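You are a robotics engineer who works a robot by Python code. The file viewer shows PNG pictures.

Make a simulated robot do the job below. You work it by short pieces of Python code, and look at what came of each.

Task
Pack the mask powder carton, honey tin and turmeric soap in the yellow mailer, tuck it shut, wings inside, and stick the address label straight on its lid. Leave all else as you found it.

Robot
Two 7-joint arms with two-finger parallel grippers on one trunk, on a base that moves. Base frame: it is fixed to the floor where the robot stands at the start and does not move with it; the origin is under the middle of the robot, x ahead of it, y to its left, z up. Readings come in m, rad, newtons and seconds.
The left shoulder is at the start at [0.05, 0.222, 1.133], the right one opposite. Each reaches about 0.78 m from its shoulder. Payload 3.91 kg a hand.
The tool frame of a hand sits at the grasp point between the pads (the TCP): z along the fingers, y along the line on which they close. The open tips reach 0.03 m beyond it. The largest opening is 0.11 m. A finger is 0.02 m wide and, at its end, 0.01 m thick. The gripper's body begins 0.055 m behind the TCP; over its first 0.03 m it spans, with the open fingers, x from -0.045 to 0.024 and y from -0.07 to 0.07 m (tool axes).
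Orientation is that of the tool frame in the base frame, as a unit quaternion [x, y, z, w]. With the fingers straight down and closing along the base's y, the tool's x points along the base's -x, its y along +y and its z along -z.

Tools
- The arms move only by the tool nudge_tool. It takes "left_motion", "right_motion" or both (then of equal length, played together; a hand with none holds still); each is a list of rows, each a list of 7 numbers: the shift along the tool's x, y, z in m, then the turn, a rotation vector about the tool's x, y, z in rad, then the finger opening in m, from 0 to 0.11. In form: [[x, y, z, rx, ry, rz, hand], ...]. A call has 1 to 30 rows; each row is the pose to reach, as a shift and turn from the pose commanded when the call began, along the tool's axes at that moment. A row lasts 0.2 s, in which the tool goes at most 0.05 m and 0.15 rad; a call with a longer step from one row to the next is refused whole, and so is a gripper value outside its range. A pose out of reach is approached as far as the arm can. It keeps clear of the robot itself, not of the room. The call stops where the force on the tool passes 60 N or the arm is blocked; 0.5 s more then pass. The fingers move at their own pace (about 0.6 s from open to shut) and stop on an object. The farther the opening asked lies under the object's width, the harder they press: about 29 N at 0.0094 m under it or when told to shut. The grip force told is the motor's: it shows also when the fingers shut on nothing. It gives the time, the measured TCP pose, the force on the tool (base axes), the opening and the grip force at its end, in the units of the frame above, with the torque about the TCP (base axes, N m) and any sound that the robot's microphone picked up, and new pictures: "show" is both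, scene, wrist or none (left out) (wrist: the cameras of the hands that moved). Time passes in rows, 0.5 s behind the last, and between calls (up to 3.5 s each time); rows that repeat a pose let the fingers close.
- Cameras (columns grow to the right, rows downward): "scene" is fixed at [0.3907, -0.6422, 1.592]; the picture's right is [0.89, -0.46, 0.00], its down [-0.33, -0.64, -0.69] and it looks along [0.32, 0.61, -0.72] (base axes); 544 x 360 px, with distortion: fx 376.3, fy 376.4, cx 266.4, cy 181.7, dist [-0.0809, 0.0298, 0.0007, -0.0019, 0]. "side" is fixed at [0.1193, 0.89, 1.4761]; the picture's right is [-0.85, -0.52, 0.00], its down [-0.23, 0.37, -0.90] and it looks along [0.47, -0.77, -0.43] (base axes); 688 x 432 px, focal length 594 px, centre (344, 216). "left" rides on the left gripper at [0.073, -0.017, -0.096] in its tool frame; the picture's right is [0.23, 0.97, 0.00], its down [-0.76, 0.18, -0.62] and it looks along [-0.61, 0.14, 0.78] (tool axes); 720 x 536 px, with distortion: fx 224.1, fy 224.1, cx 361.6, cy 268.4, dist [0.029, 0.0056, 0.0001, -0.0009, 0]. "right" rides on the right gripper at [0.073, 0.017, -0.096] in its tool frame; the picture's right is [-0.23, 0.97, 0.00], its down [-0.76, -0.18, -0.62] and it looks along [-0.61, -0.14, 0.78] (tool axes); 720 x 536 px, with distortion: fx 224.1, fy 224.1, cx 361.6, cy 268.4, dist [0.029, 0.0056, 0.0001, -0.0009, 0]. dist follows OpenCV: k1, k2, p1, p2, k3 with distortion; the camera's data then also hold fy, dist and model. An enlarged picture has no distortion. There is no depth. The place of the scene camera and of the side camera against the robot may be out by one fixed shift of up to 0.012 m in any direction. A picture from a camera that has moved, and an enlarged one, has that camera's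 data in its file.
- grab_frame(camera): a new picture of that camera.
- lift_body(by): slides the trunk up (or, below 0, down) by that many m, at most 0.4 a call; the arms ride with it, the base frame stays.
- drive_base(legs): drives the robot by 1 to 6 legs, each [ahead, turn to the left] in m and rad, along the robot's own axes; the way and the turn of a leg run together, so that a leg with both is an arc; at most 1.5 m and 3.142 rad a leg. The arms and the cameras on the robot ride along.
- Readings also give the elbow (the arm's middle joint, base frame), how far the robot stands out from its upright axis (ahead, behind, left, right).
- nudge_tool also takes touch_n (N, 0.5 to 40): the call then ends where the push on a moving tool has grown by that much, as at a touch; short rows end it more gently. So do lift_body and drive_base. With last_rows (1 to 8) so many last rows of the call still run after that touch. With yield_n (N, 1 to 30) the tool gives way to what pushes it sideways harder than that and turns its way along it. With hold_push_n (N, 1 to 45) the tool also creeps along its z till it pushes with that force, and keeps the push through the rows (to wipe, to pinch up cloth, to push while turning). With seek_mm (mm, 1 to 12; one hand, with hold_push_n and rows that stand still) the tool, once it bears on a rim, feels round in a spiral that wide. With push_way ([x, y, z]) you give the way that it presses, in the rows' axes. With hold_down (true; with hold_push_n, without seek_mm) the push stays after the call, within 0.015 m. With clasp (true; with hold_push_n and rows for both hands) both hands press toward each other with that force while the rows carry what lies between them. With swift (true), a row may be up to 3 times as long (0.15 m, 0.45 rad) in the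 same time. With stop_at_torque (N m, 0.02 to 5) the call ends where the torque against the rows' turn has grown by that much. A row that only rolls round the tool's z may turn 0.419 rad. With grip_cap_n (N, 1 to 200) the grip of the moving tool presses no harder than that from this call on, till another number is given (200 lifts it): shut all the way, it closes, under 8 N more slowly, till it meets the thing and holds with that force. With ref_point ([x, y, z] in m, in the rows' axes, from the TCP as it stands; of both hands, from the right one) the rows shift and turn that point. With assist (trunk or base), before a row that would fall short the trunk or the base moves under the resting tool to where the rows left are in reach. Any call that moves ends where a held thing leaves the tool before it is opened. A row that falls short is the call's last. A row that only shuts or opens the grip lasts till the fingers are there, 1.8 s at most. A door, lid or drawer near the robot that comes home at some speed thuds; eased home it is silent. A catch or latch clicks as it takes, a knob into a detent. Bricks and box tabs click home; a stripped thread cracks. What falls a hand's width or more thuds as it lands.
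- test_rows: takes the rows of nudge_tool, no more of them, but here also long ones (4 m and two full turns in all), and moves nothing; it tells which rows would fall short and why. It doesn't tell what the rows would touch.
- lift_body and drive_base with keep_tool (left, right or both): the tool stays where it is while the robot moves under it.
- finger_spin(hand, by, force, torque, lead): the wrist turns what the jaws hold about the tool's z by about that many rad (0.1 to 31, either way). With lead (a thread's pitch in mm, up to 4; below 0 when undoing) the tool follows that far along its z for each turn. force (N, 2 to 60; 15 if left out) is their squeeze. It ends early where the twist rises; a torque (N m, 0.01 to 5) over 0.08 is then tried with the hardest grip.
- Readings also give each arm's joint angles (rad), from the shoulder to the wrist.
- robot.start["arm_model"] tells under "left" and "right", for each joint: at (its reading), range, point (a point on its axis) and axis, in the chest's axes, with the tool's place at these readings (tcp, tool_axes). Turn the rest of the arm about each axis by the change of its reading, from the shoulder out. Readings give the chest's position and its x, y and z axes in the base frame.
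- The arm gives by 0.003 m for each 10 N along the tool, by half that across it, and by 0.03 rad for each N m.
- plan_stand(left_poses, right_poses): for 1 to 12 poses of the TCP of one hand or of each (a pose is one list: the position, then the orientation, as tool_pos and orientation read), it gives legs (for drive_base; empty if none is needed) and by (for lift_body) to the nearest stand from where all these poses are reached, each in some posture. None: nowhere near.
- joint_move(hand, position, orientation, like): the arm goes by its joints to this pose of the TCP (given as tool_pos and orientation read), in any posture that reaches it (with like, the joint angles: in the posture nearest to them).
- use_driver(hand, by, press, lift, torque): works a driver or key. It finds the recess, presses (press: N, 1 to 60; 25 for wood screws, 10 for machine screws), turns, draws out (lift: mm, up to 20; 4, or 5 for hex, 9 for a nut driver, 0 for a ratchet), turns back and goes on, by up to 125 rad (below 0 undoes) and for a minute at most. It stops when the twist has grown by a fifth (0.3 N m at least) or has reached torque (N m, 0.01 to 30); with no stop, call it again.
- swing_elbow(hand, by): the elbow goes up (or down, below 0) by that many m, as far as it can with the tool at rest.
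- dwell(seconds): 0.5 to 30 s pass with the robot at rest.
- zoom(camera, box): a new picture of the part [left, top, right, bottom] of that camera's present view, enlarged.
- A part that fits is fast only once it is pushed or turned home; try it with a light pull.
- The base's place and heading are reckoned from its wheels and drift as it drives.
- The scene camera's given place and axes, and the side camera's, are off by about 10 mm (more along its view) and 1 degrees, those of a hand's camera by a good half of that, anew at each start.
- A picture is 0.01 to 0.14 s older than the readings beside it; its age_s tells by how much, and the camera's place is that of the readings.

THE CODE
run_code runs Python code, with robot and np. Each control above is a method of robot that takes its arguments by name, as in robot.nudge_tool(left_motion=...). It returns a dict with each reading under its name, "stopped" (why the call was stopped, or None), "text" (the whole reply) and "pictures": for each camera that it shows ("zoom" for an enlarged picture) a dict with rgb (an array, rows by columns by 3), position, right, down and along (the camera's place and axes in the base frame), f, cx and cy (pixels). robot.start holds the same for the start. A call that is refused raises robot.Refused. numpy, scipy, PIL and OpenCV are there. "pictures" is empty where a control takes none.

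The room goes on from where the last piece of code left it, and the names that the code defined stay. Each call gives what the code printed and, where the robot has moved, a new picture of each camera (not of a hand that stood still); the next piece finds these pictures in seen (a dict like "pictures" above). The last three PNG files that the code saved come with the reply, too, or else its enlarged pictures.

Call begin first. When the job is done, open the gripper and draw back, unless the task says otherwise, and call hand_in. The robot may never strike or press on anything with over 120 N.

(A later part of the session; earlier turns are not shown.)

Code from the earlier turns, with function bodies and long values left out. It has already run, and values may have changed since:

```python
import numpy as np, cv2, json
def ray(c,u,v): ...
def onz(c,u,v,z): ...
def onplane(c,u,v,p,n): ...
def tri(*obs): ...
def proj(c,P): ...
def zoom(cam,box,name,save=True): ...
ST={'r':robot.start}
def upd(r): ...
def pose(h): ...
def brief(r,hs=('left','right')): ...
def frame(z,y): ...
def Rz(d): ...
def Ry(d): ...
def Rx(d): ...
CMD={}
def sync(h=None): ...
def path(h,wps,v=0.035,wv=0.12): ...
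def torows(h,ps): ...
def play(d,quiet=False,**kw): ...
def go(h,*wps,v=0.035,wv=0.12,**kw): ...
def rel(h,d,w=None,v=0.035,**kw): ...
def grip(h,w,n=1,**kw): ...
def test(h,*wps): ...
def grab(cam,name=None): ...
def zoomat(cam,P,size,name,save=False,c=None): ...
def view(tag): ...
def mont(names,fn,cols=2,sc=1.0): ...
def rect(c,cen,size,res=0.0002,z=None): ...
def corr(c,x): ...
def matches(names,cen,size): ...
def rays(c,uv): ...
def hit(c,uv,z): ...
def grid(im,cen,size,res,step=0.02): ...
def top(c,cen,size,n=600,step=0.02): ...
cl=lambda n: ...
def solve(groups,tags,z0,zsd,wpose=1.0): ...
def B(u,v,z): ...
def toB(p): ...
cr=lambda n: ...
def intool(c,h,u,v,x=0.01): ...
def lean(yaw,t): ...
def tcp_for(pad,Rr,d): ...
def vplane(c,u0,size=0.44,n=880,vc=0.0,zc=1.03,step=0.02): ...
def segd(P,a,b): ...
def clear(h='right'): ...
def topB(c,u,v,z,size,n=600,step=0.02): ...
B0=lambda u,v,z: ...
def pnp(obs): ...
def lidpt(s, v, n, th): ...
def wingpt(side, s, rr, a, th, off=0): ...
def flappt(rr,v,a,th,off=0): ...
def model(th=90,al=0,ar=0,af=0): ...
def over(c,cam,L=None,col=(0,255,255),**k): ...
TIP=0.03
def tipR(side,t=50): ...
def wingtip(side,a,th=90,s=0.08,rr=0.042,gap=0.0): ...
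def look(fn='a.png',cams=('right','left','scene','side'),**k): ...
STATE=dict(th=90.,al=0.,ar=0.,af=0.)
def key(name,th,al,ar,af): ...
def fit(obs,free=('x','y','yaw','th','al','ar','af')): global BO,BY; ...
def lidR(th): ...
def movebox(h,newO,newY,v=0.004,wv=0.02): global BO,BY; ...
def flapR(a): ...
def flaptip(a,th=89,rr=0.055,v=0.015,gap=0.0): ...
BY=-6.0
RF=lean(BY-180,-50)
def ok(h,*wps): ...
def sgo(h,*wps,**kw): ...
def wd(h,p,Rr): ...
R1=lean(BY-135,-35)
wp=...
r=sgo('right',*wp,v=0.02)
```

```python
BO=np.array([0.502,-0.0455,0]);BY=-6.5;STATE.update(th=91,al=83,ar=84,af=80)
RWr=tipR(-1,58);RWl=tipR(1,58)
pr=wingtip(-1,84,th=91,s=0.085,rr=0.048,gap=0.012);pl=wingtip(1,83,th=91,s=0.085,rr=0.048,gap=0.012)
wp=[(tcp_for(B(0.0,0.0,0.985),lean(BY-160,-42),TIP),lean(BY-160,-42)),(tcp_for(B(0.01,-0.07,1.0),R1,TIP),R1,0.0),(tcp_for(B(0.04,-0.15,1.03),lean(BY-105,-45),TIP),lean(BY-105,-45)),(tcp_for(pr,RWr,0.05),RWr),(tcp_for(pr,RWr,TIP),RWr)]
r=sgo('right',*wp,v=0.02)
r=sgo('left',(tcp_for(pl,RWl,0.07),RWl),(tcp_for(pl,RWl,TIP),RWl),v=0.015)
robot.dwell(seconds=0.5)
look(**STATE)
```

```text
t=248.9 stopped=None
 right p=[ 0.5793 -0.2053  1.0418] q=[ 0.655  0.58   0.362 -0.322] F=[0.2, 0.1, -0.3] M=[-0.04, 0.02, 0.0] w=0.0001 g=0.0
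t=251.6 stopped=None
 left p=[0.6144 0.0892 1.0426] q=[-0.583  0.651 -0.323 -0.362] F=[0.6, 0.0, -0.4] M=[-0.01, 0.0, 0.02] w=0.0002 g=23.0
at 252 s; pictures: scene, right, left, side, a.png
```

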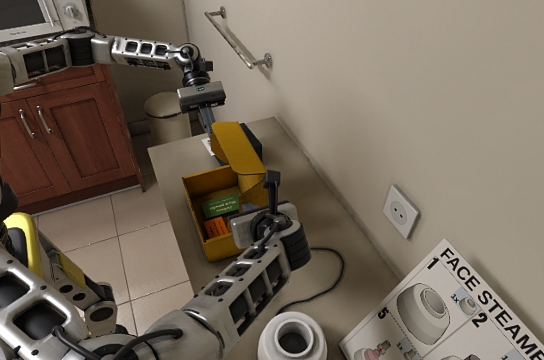

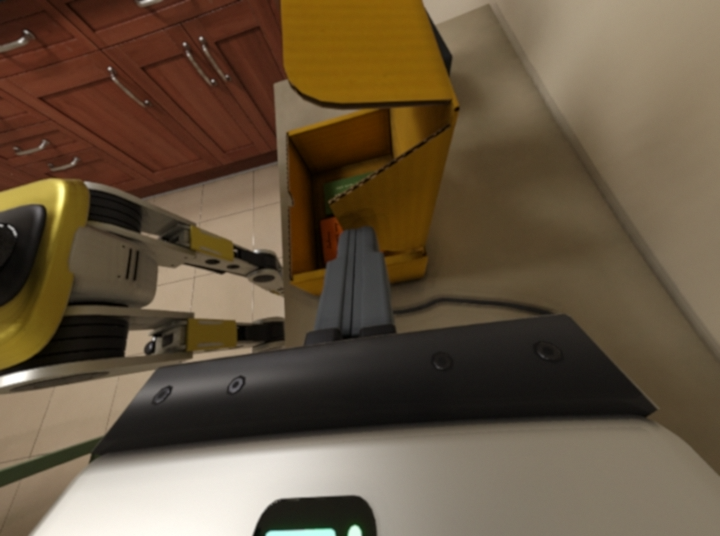

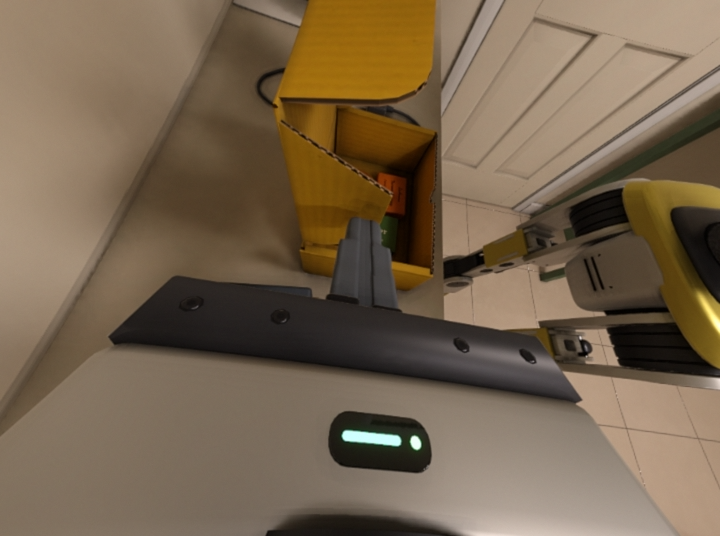

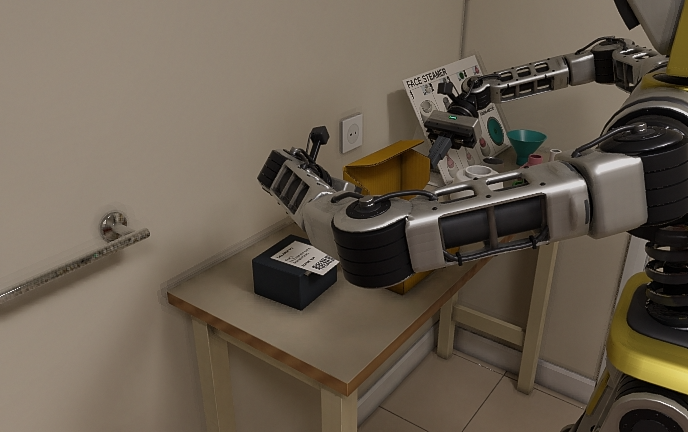

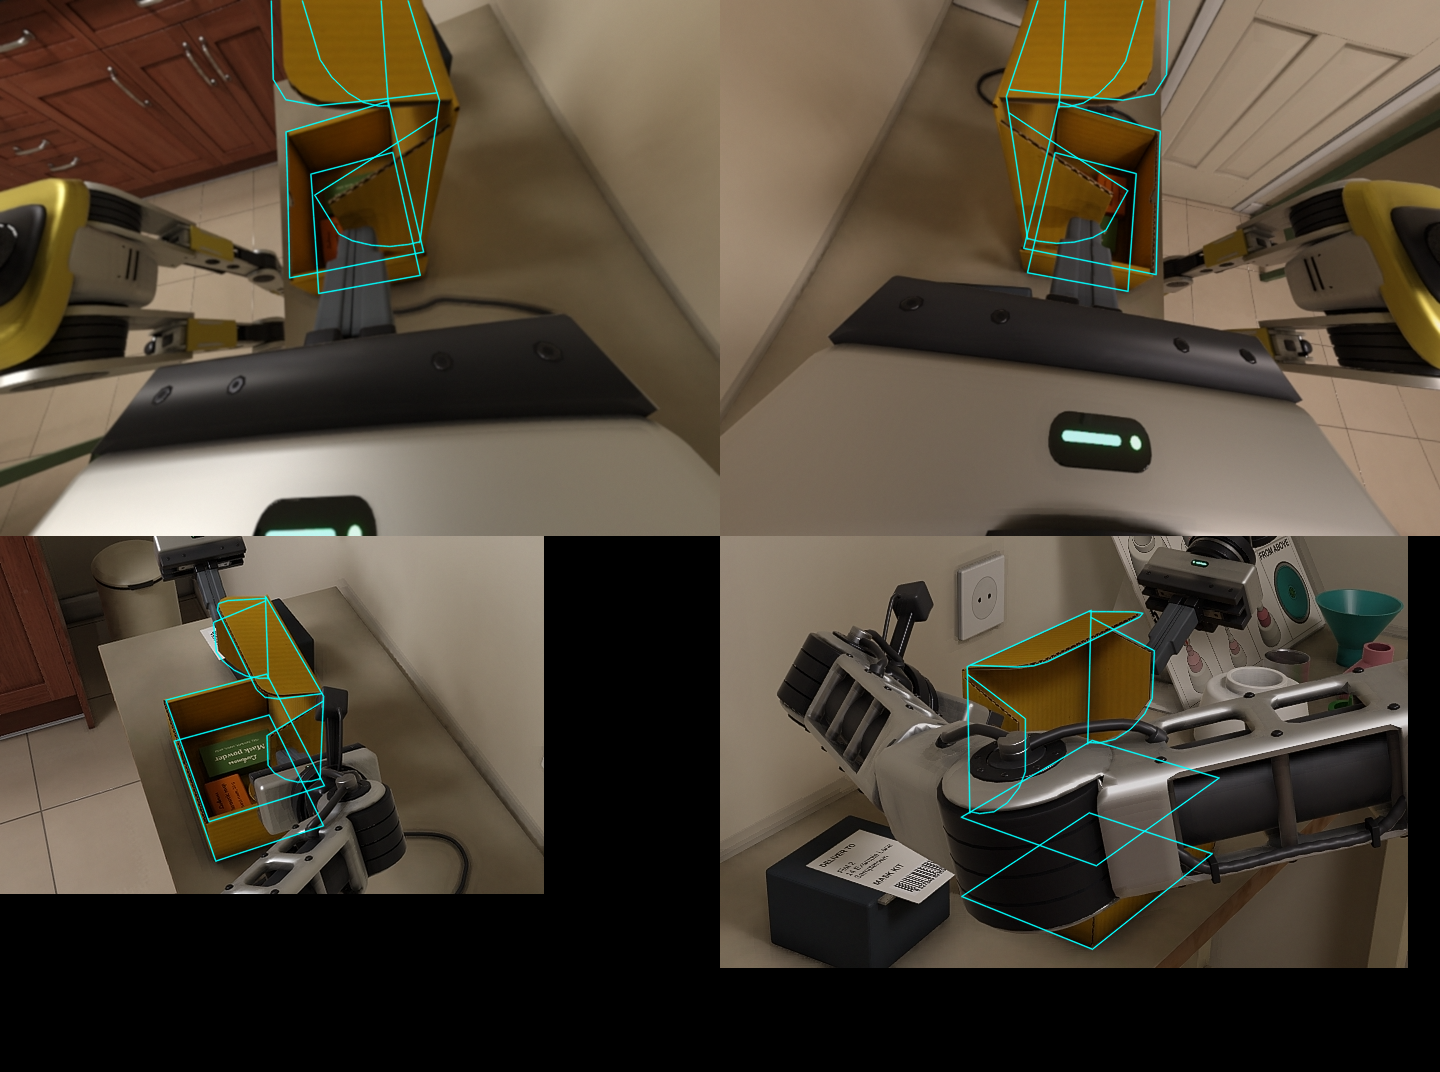

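```python
BO=B(0.002,0,0);STATE.update(th=92)
def wtip2(side,a,th=92,s=0.085,rr=0.043,gap=0):
    return wingpt(side,s,rr,a,th,0.0015)+Rz(BY).apply([-0.0085,side*(0.0053+gap),0])
def both(seq,**kw):
    d={'left':[(tcp_for(wtip2(1,a,gap=g),RWl,TIP),RWl,0.0) for a,g in seq],'right':[(tcp_for(wtip2(-1,a,gap=g),RWr,TIP),RWr,0.0) for a,g in seq]}
    return play(d,**kw)
r=both([(83,0.010),(83,0.006),(83,0.003)]+[(a,0) for a in range(83,135,3)])
STATE.update(al=132,ar=132);look('b.png',cams=('right','left'),**STATE)
r=both([(a,0) for a in range(130,84,-5)]+[(85,0.005),(85,0.010),(85,0.015)])
robot.dwell(seconds=1)
STATE.update(al=93,ar=93);look(**STATE)
```

```text
t=256.5 stopped=None
 left p=[0.6192 0.0394 1.0441] q=[-0.584  0.651 -0.323 -0.361] F=[0.1, 1.5, -0.5] M=[0.01, 0.0, 0.01] w=0.0002 g=23.1
 right p=[ 0.5938 -0.1565  1.0421] q=[ 0.656  0.58   0.361 -0.321] F=[-1.4, -2.2, 0.9] M=[0.02, 0.01, -0.02] w=0.0001 g=0.0
t=259.4 stopped=None
 left p=[0.6119 0.0889 1.0424] q=[-0.584  0.651 -0.324 -0.361] F=[-0.6, 0.7, 0.3] M=[-0.02, 0.01, 0.0] w=0.0002 g=22.4
 right p=[ 0.5786 -0.2009  1.0425] q=[ 0.655  0.58   0.362 -0.321] F=[0.0, -0.2, 0.7] M=[0.0, -0.02, 0.01] w=0.0001 g=0.2
at 260 s; pictures: scene, right, side, b.png, a.png
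```

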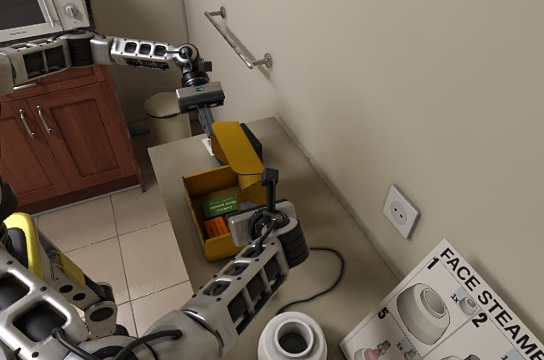

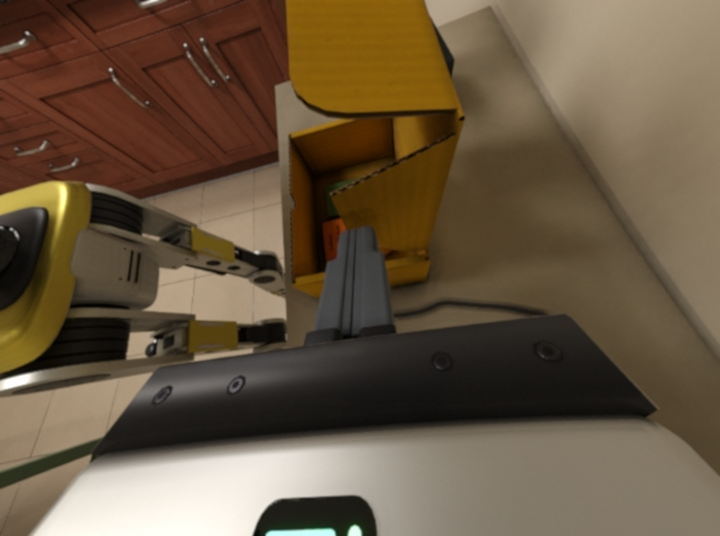

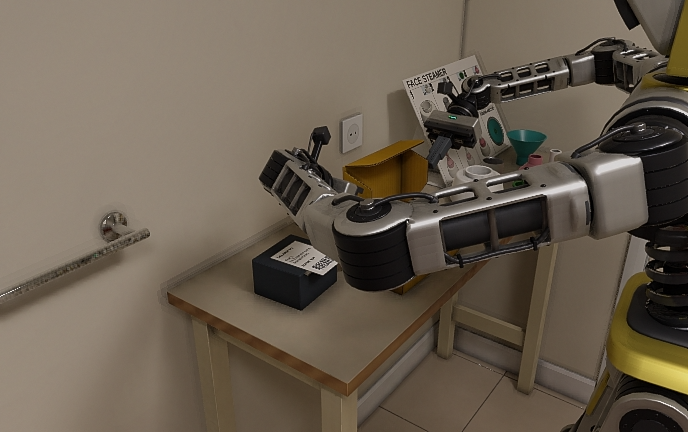

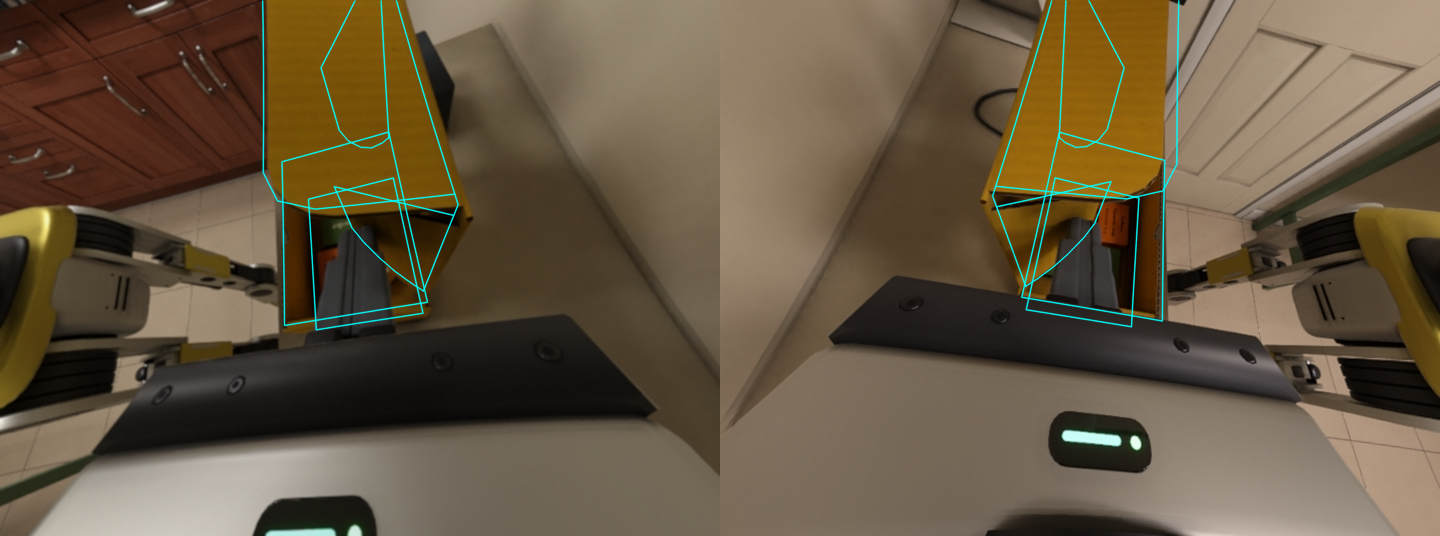

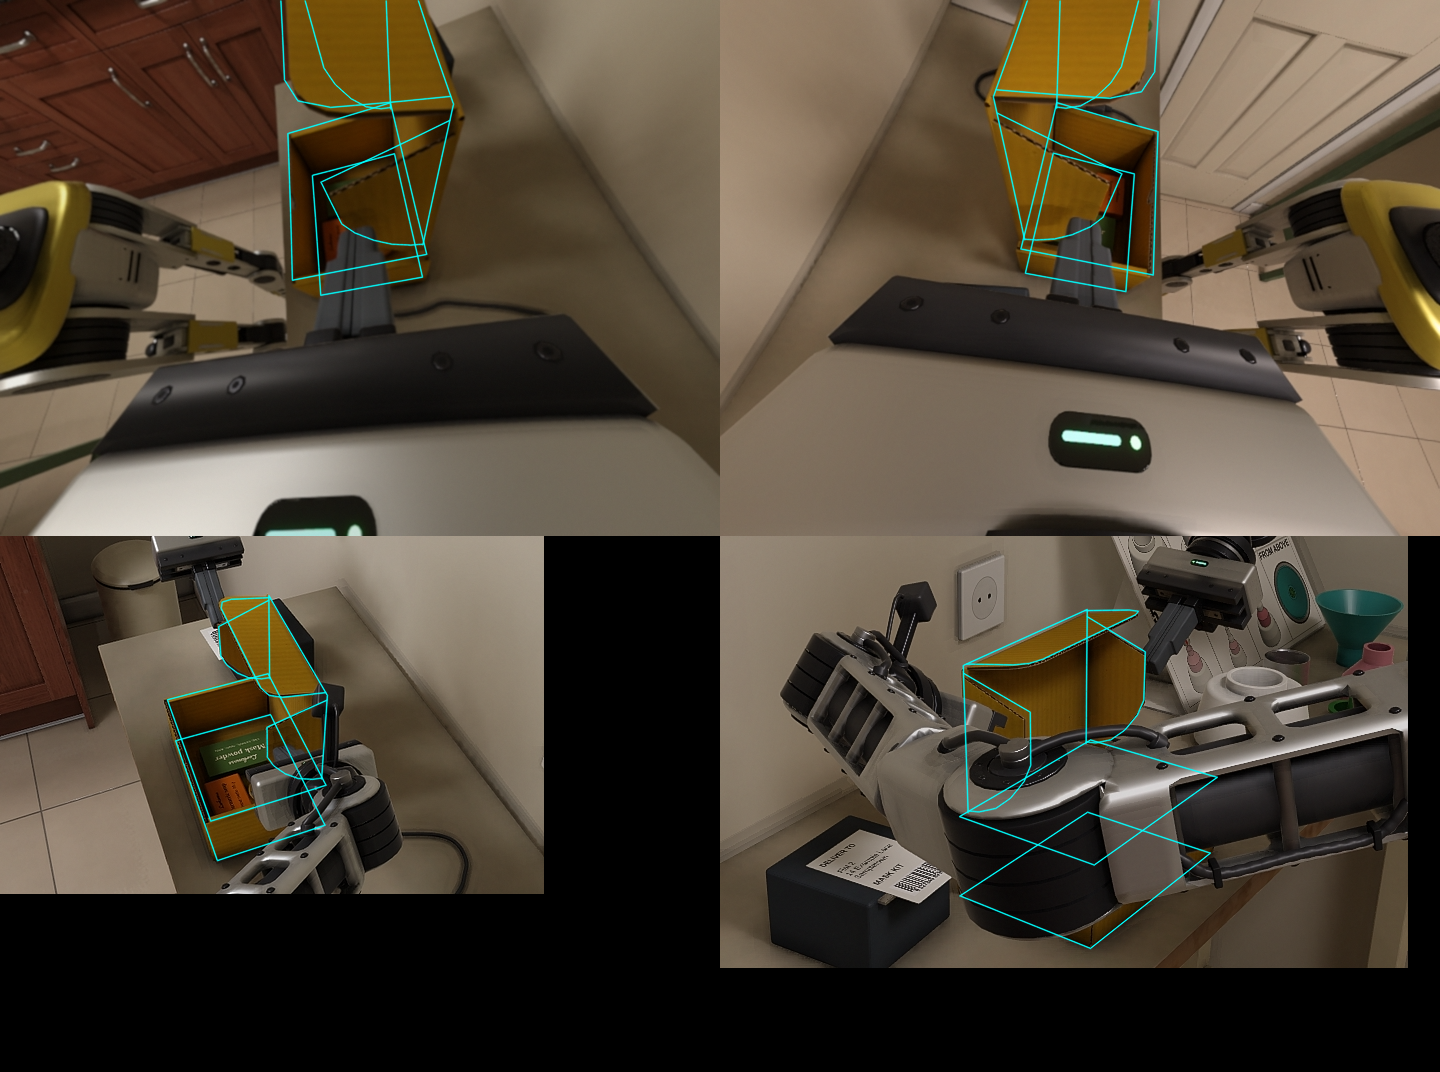

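```python
BO=B(0.001,-0.001,0)
RF=lean(BY-180,-46)
wp=[(tcp_for(B(0.04,-0.15,1.03),lean(BY-105,-45),TIP),lean(BY-105,-45)),(tcp_for(B(0.0,-0.07,0.99),R1,TIP),R1),(tcp_for(B(-0.02,-0.01,0.97),lean(BY-160,-42),TIP),lean(BY-160,-42),0.07),(tcp_for(B(-0.022,0,0.925),RF,TIP),RF),(tcp_for(B(-0.010,0,0.92),RF,TIP),RF)]
r=sgo('right',*wp,v=0.02);print(r['right_joint angles'])
RL=tipR(1,40)
def lidtip(th,s=0.122,v=0.0,gap=0.0): return lidpt(s,v,-0.003-gap,th)+Rz(BY).apply([0.0085,0,0.0064])
wp=[(tcp_for(B(0.10,0.16,1.05),RWl,TIP),RWl),(tcp_for(B(0.18,0.13,1.075),RL,TIP),RL),(tcp_for(lidtip(92,gap=0.012),RL,TIP),RL)]
r=sgo('left',*wp,v=0.02);print(r['left_joint angles'])
robot.dwell(seconds=0.5)
look(**STATE)
zoom('right',[150,0,600,335],'b')
```

```text
t=264.5 stopped=None
 right p=[ 0.4739 -0.0426  0.9408] q=[ 0.919 -0.055  0.389  0.023] F=[0.5, -0.1, -0.2] M=[-0.01, 0.01, -0.01] w=0.0693 g=0.1
[1.436, 0.234, -2.065, 2.189, -2.639, 1.731, 2.244]
t=267.8 stopped=None
 left p=[ 0.6715 -0.0482  1.0919] q=[-0.624  0.702 -0.228 -0.258] F=[0.0, 0.5, 0.2] M=[0.0, -0.02, 0.02] w=0.0002 g=22.6
[1.576, 0.143, -1.524, 0.86, -0.997, 1.232, -1.068]
at 268 s; pictures: scene, right, left, side, a.png, b.png
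```

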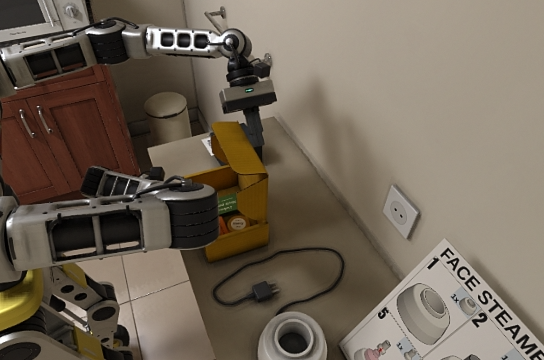

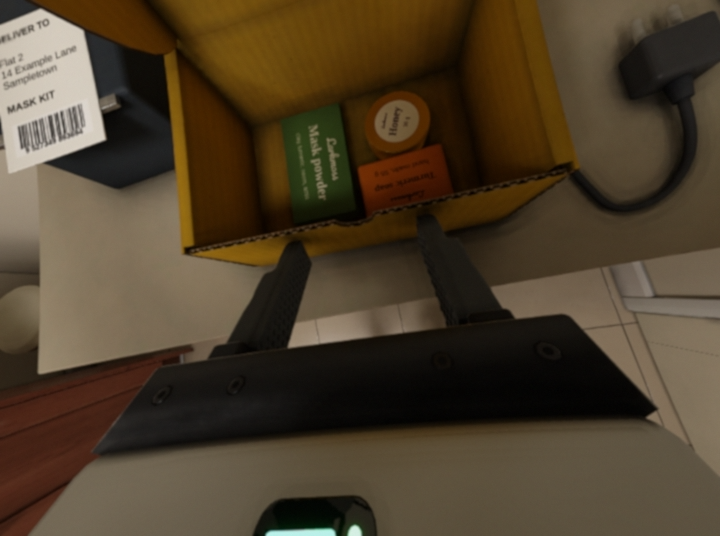

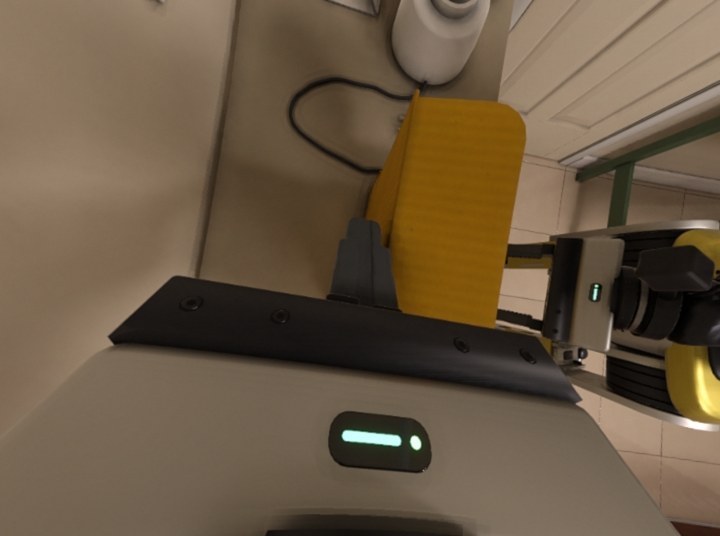

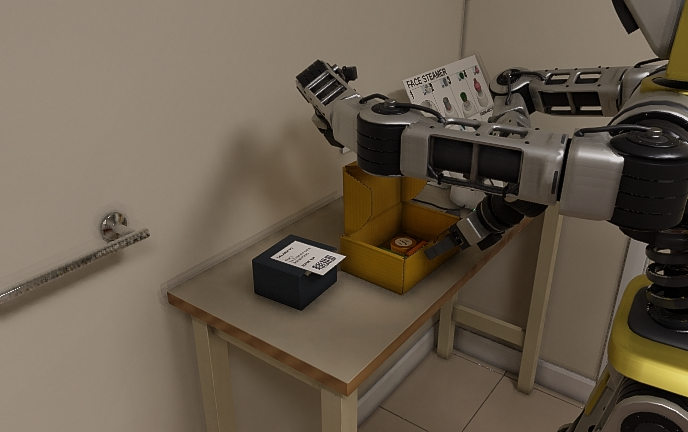

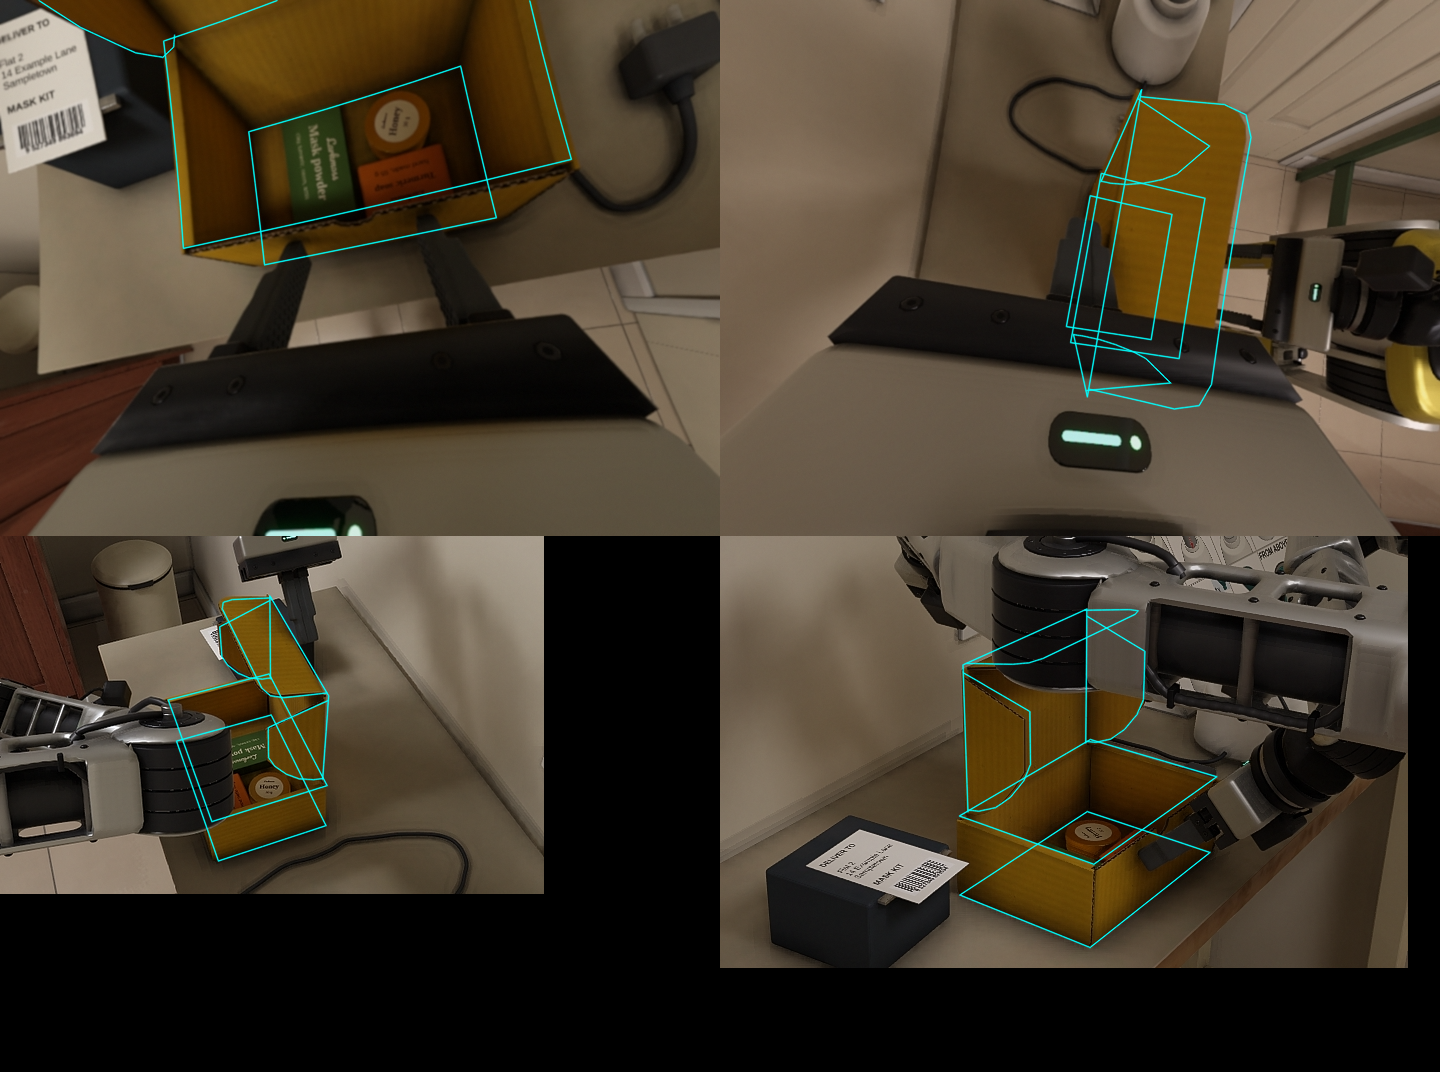

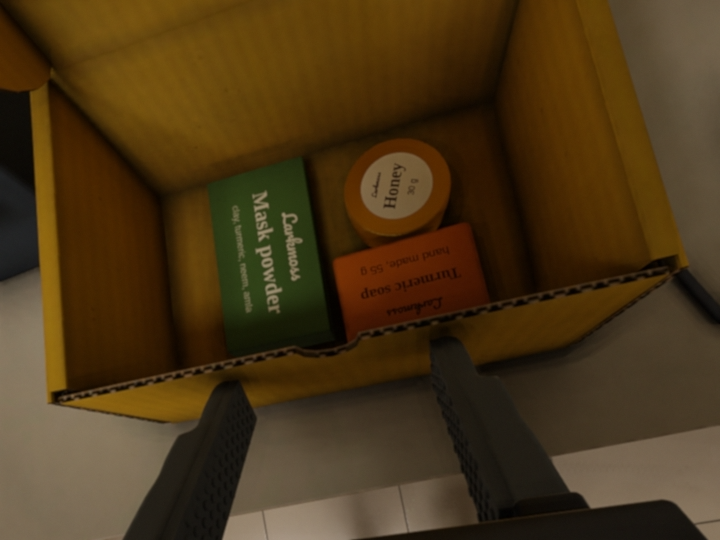

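```python
BO=B(-0.002,0,0)
def lidto(t0,t1,step=2,**kw):
    ths=np.linspace(t0,t1,max(2,int(abs(t1-t0)/step)+1))
    return play({'left':[(tcp_for(lidtip(t),RL,TIP),RL,0.0) for t in ths]},**kw)
r=go('left',(tcp_for(lidtip(92,gap=0.002),RL,TIP),RL),v=0.004)
r=lidto(92,62,touch_n=7);brief(r,['right'])
STATE.update(th=62);look(**STATE)
```

```text
t=269.4 stopped=None
 left p=[ 0.6619 -0.0457  1.0915] q=[-0.624  0.701 -0.229 -0.258] F=[-0.3, -0.2, 0.2] M=[-0.02, 0.0, 0.01] w=0.0002 g=22.6
t=272.9 stopped=None
 left p=[ 0.6005 -0.0384  1.0802] q=[-0.624  0.701 -0.23  -0.258] F=[2.0, -1.4, 0.3] M=[-0.06, 0.0, 0.01] w=0.0002 g=23.4
t=272.9 stopped=None
 right p=[ 0.4738 -0.0426  0.941 ] q=[ 0.92  -0.054  0.388  0.022] F=[-1.3, -0.8, -0.1] M=[0.0, -0.03, 0.06] w=0.0693 g=0.2
at 273 s; pictures: scene, left, side, a.png
```

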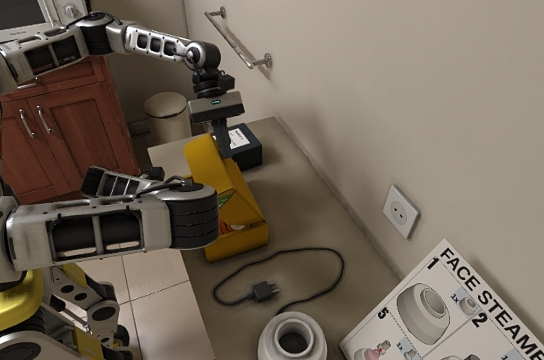

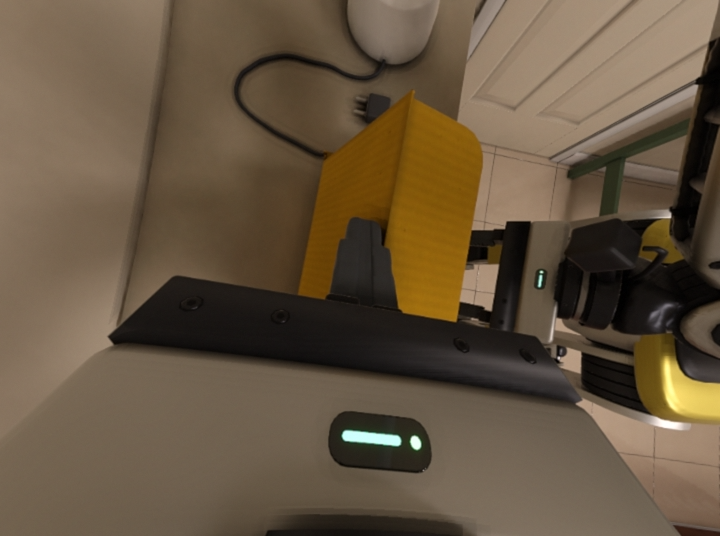

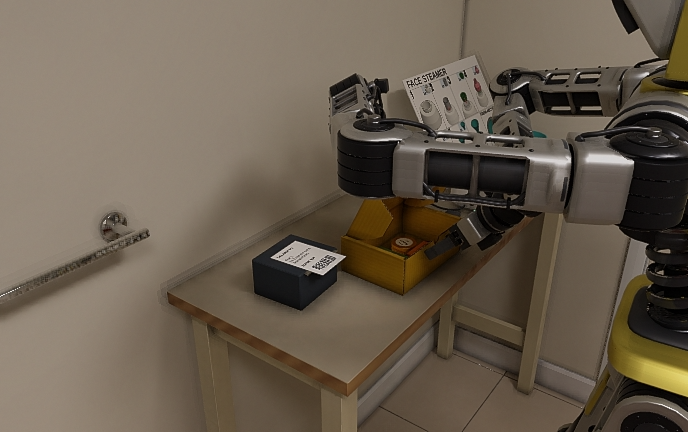

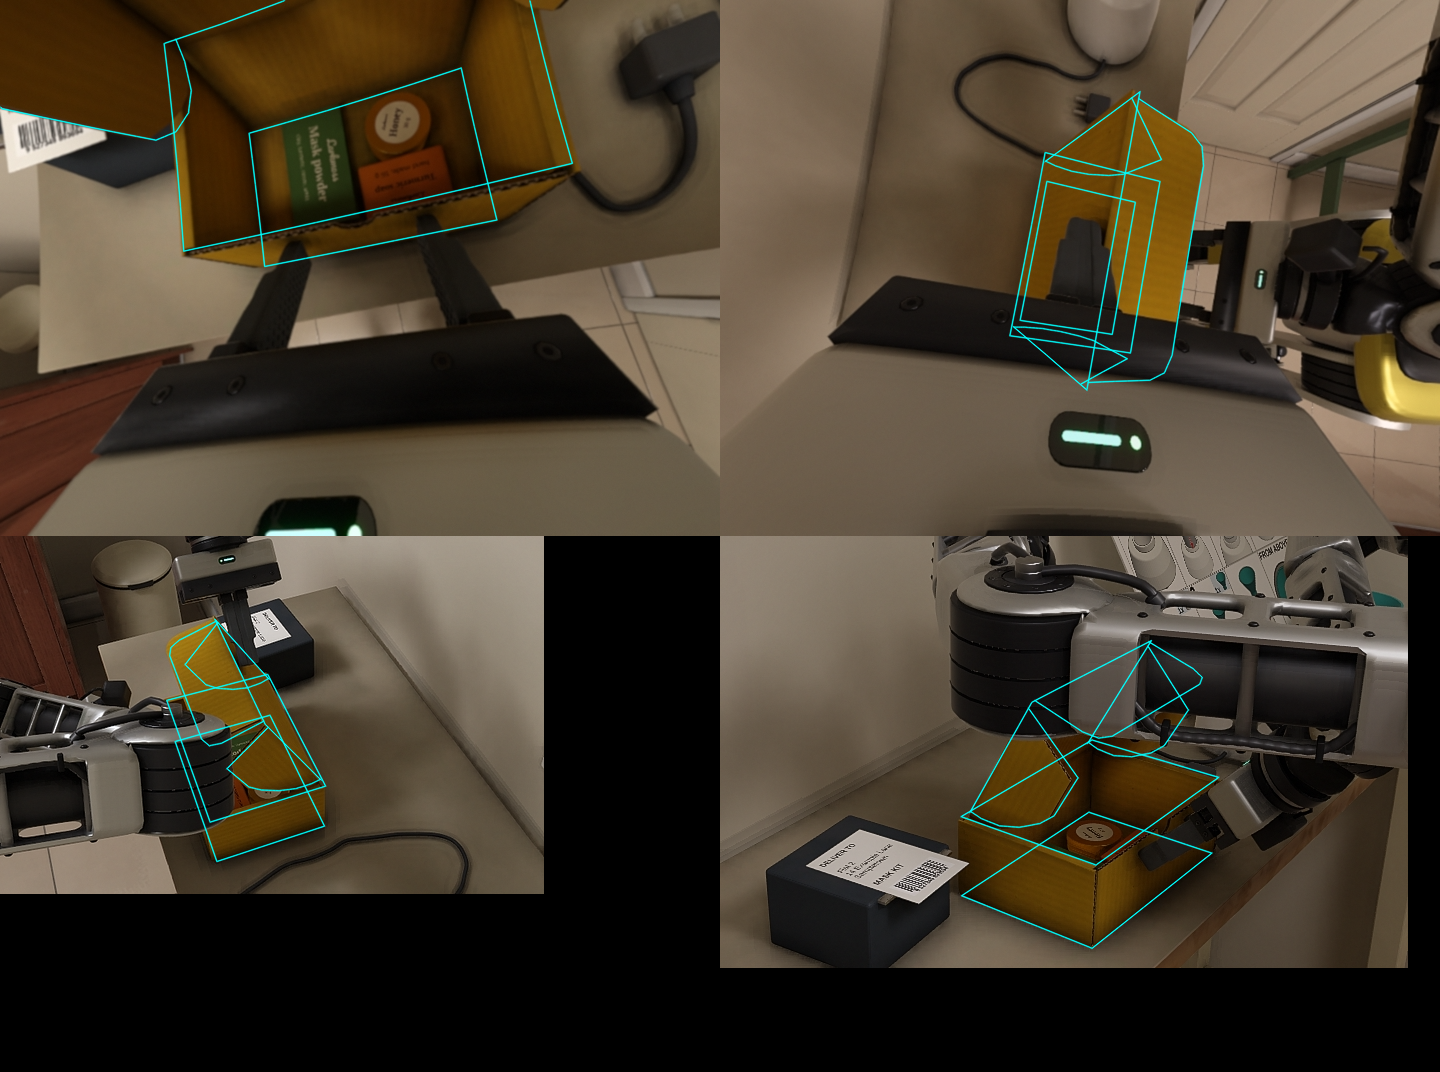

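```python
def touchpt(P,n,Rr,gap=0.0):
    M=Rr.as_matrix(); return P+n*(0.01*abs(M[:,0]@n)+0.009*abs(M[:,1]@n)+gap)
def lidn(th): return Rz(BY).apply([np.sin(np.radians(th)),0,np.cos(np.radians(th))])
def lidpose(th,Rr,s=0.115,v=0.0,gap=0.0): return (tcp_for(touchpt(lidpt(s,v,-0.003,th),lidn(th),Rr,gap),Rr,TIP),Rr,0.0)
p_now=CMD['left'][0]; print(toB(p_now),toB(lidpose(62,RL,s=0.1235)[0]))
seq=[]
for f in np.linspace(0,1,16)[1:]:
    seq.append(lidpose(62-20*f,lean(BY+90+45*f,-40),s=0.1235-0.004*f))
print(robot.test_rows(left_motion=torows('left',seq))['text'])
r=play({'left':seq},touch_n=7);brief(r,['right'])
RL2=lean(BY+135,-40)
STATE.update(th=42);look(**STATE)
```

```text
[0.0944 0.0193 1.0795] [0.0948 0.0193 1.0796]
every row is in reach
t=276.3 stopped=None
 left p=[ 0.5531 -0.0369  1.0562] q=[ 0.846 -0.408  0.311  0.147] F=[2.6, 0.4, 0.3] M=[0.01, -0.09, 0.02] w=0.0002 g=22.7
t=276.3 stopped=None
 right p=[ 0.4737 -0.0425  0.9411] q=[ 0.92  -0.055  0.388  0.022] F=[-1.7, 0.4, -0.2] M=[0.0, 0.02, -0.02] w=0.0693 g=0.1
at 276 s; pictures: scene, left, side, a.png
```

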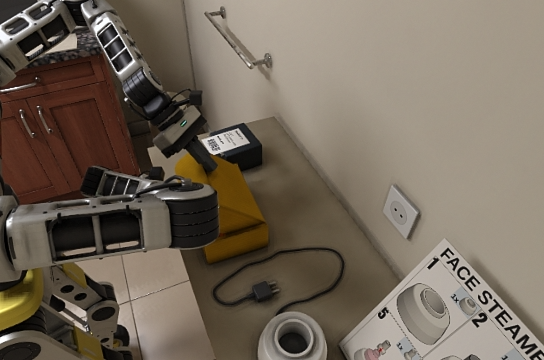

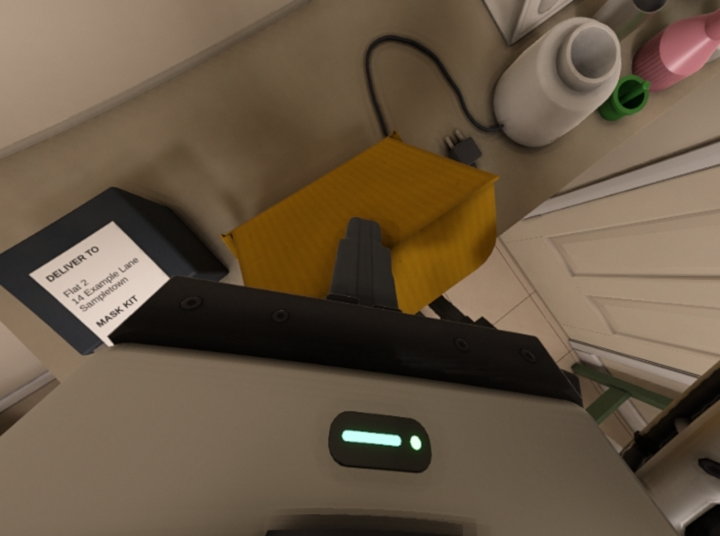

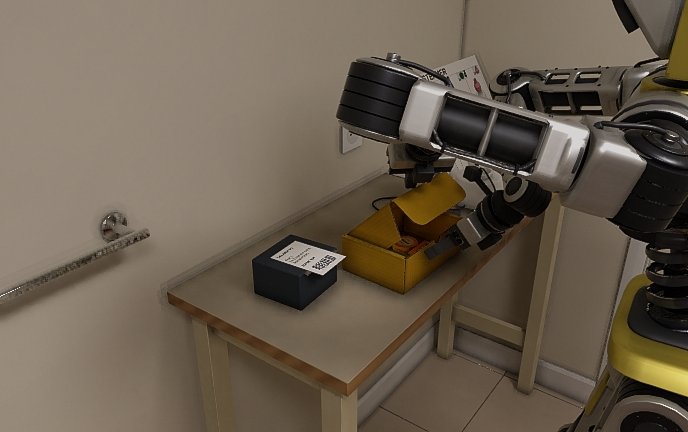

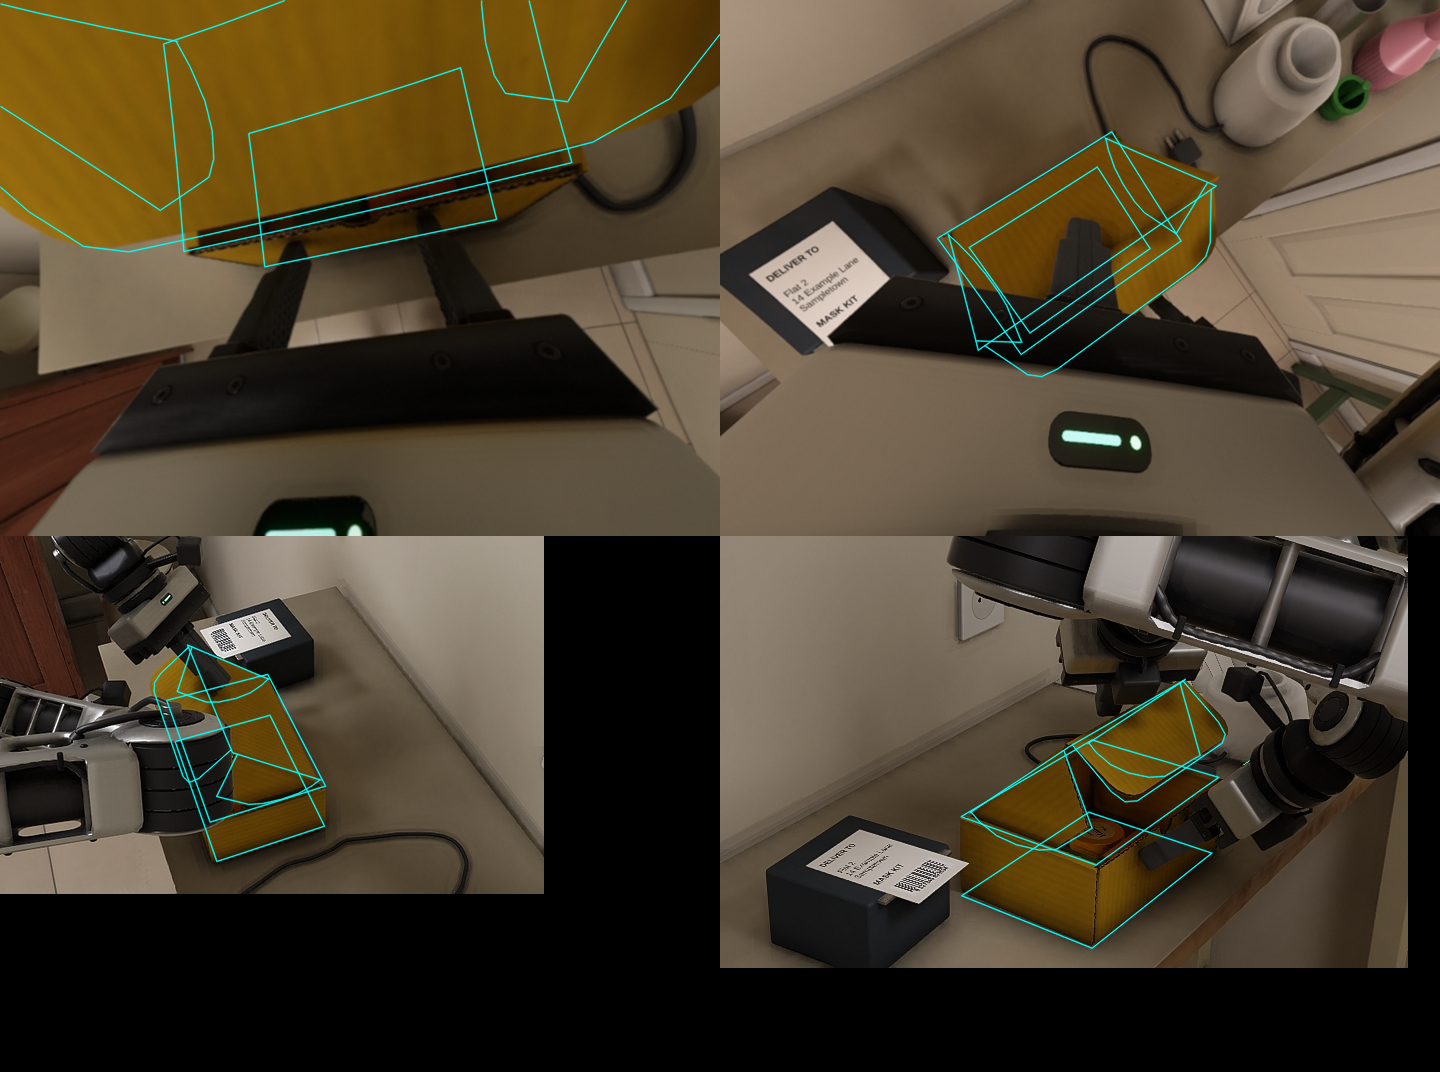

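```python
seq=[lidpose(42,lean(BY+135-90*f,-40),s=0.1195-0.002*f) for f in np.linspace(0,1,21)[1:]]
t=robot.test_rows(left_motion=torows('left',seq))['text'];print(t)
RL2=lean(BY+45,-40);print(RL2.apply([0,0,1]),wd('left',*seq[-1][:2]))
if 'every row' in t:
    r=play({'left':seq});brief(r,['right'])
look(**STATE)
```

```text
every row is in reach
[-0.5031 -0.4001 -0.766 ] (array([0.672, 0.035, 1.194]), 0.547)
t=280.7 stopped=None
 left p=[ 0.5755 -0.0404  1.0503] q=[-0.309  0.886 -0.114 -0.325] F=[0.3, -1.9, 1.7] M=[0.0, 0.05, 0.03] w=0.0002 g=22.5
t=280.7 stopped=None
 right p=[ 0.4741 -0.0427  0.9404] q=[ 0.92  -0.054  0.389  0.022] F=[-0.9, 0.1, 0.2] M=[0.01, 0.0, -0.02] w=0.0693 g=0.1
at 281 s; pictures: scene, left, side, a.png
```

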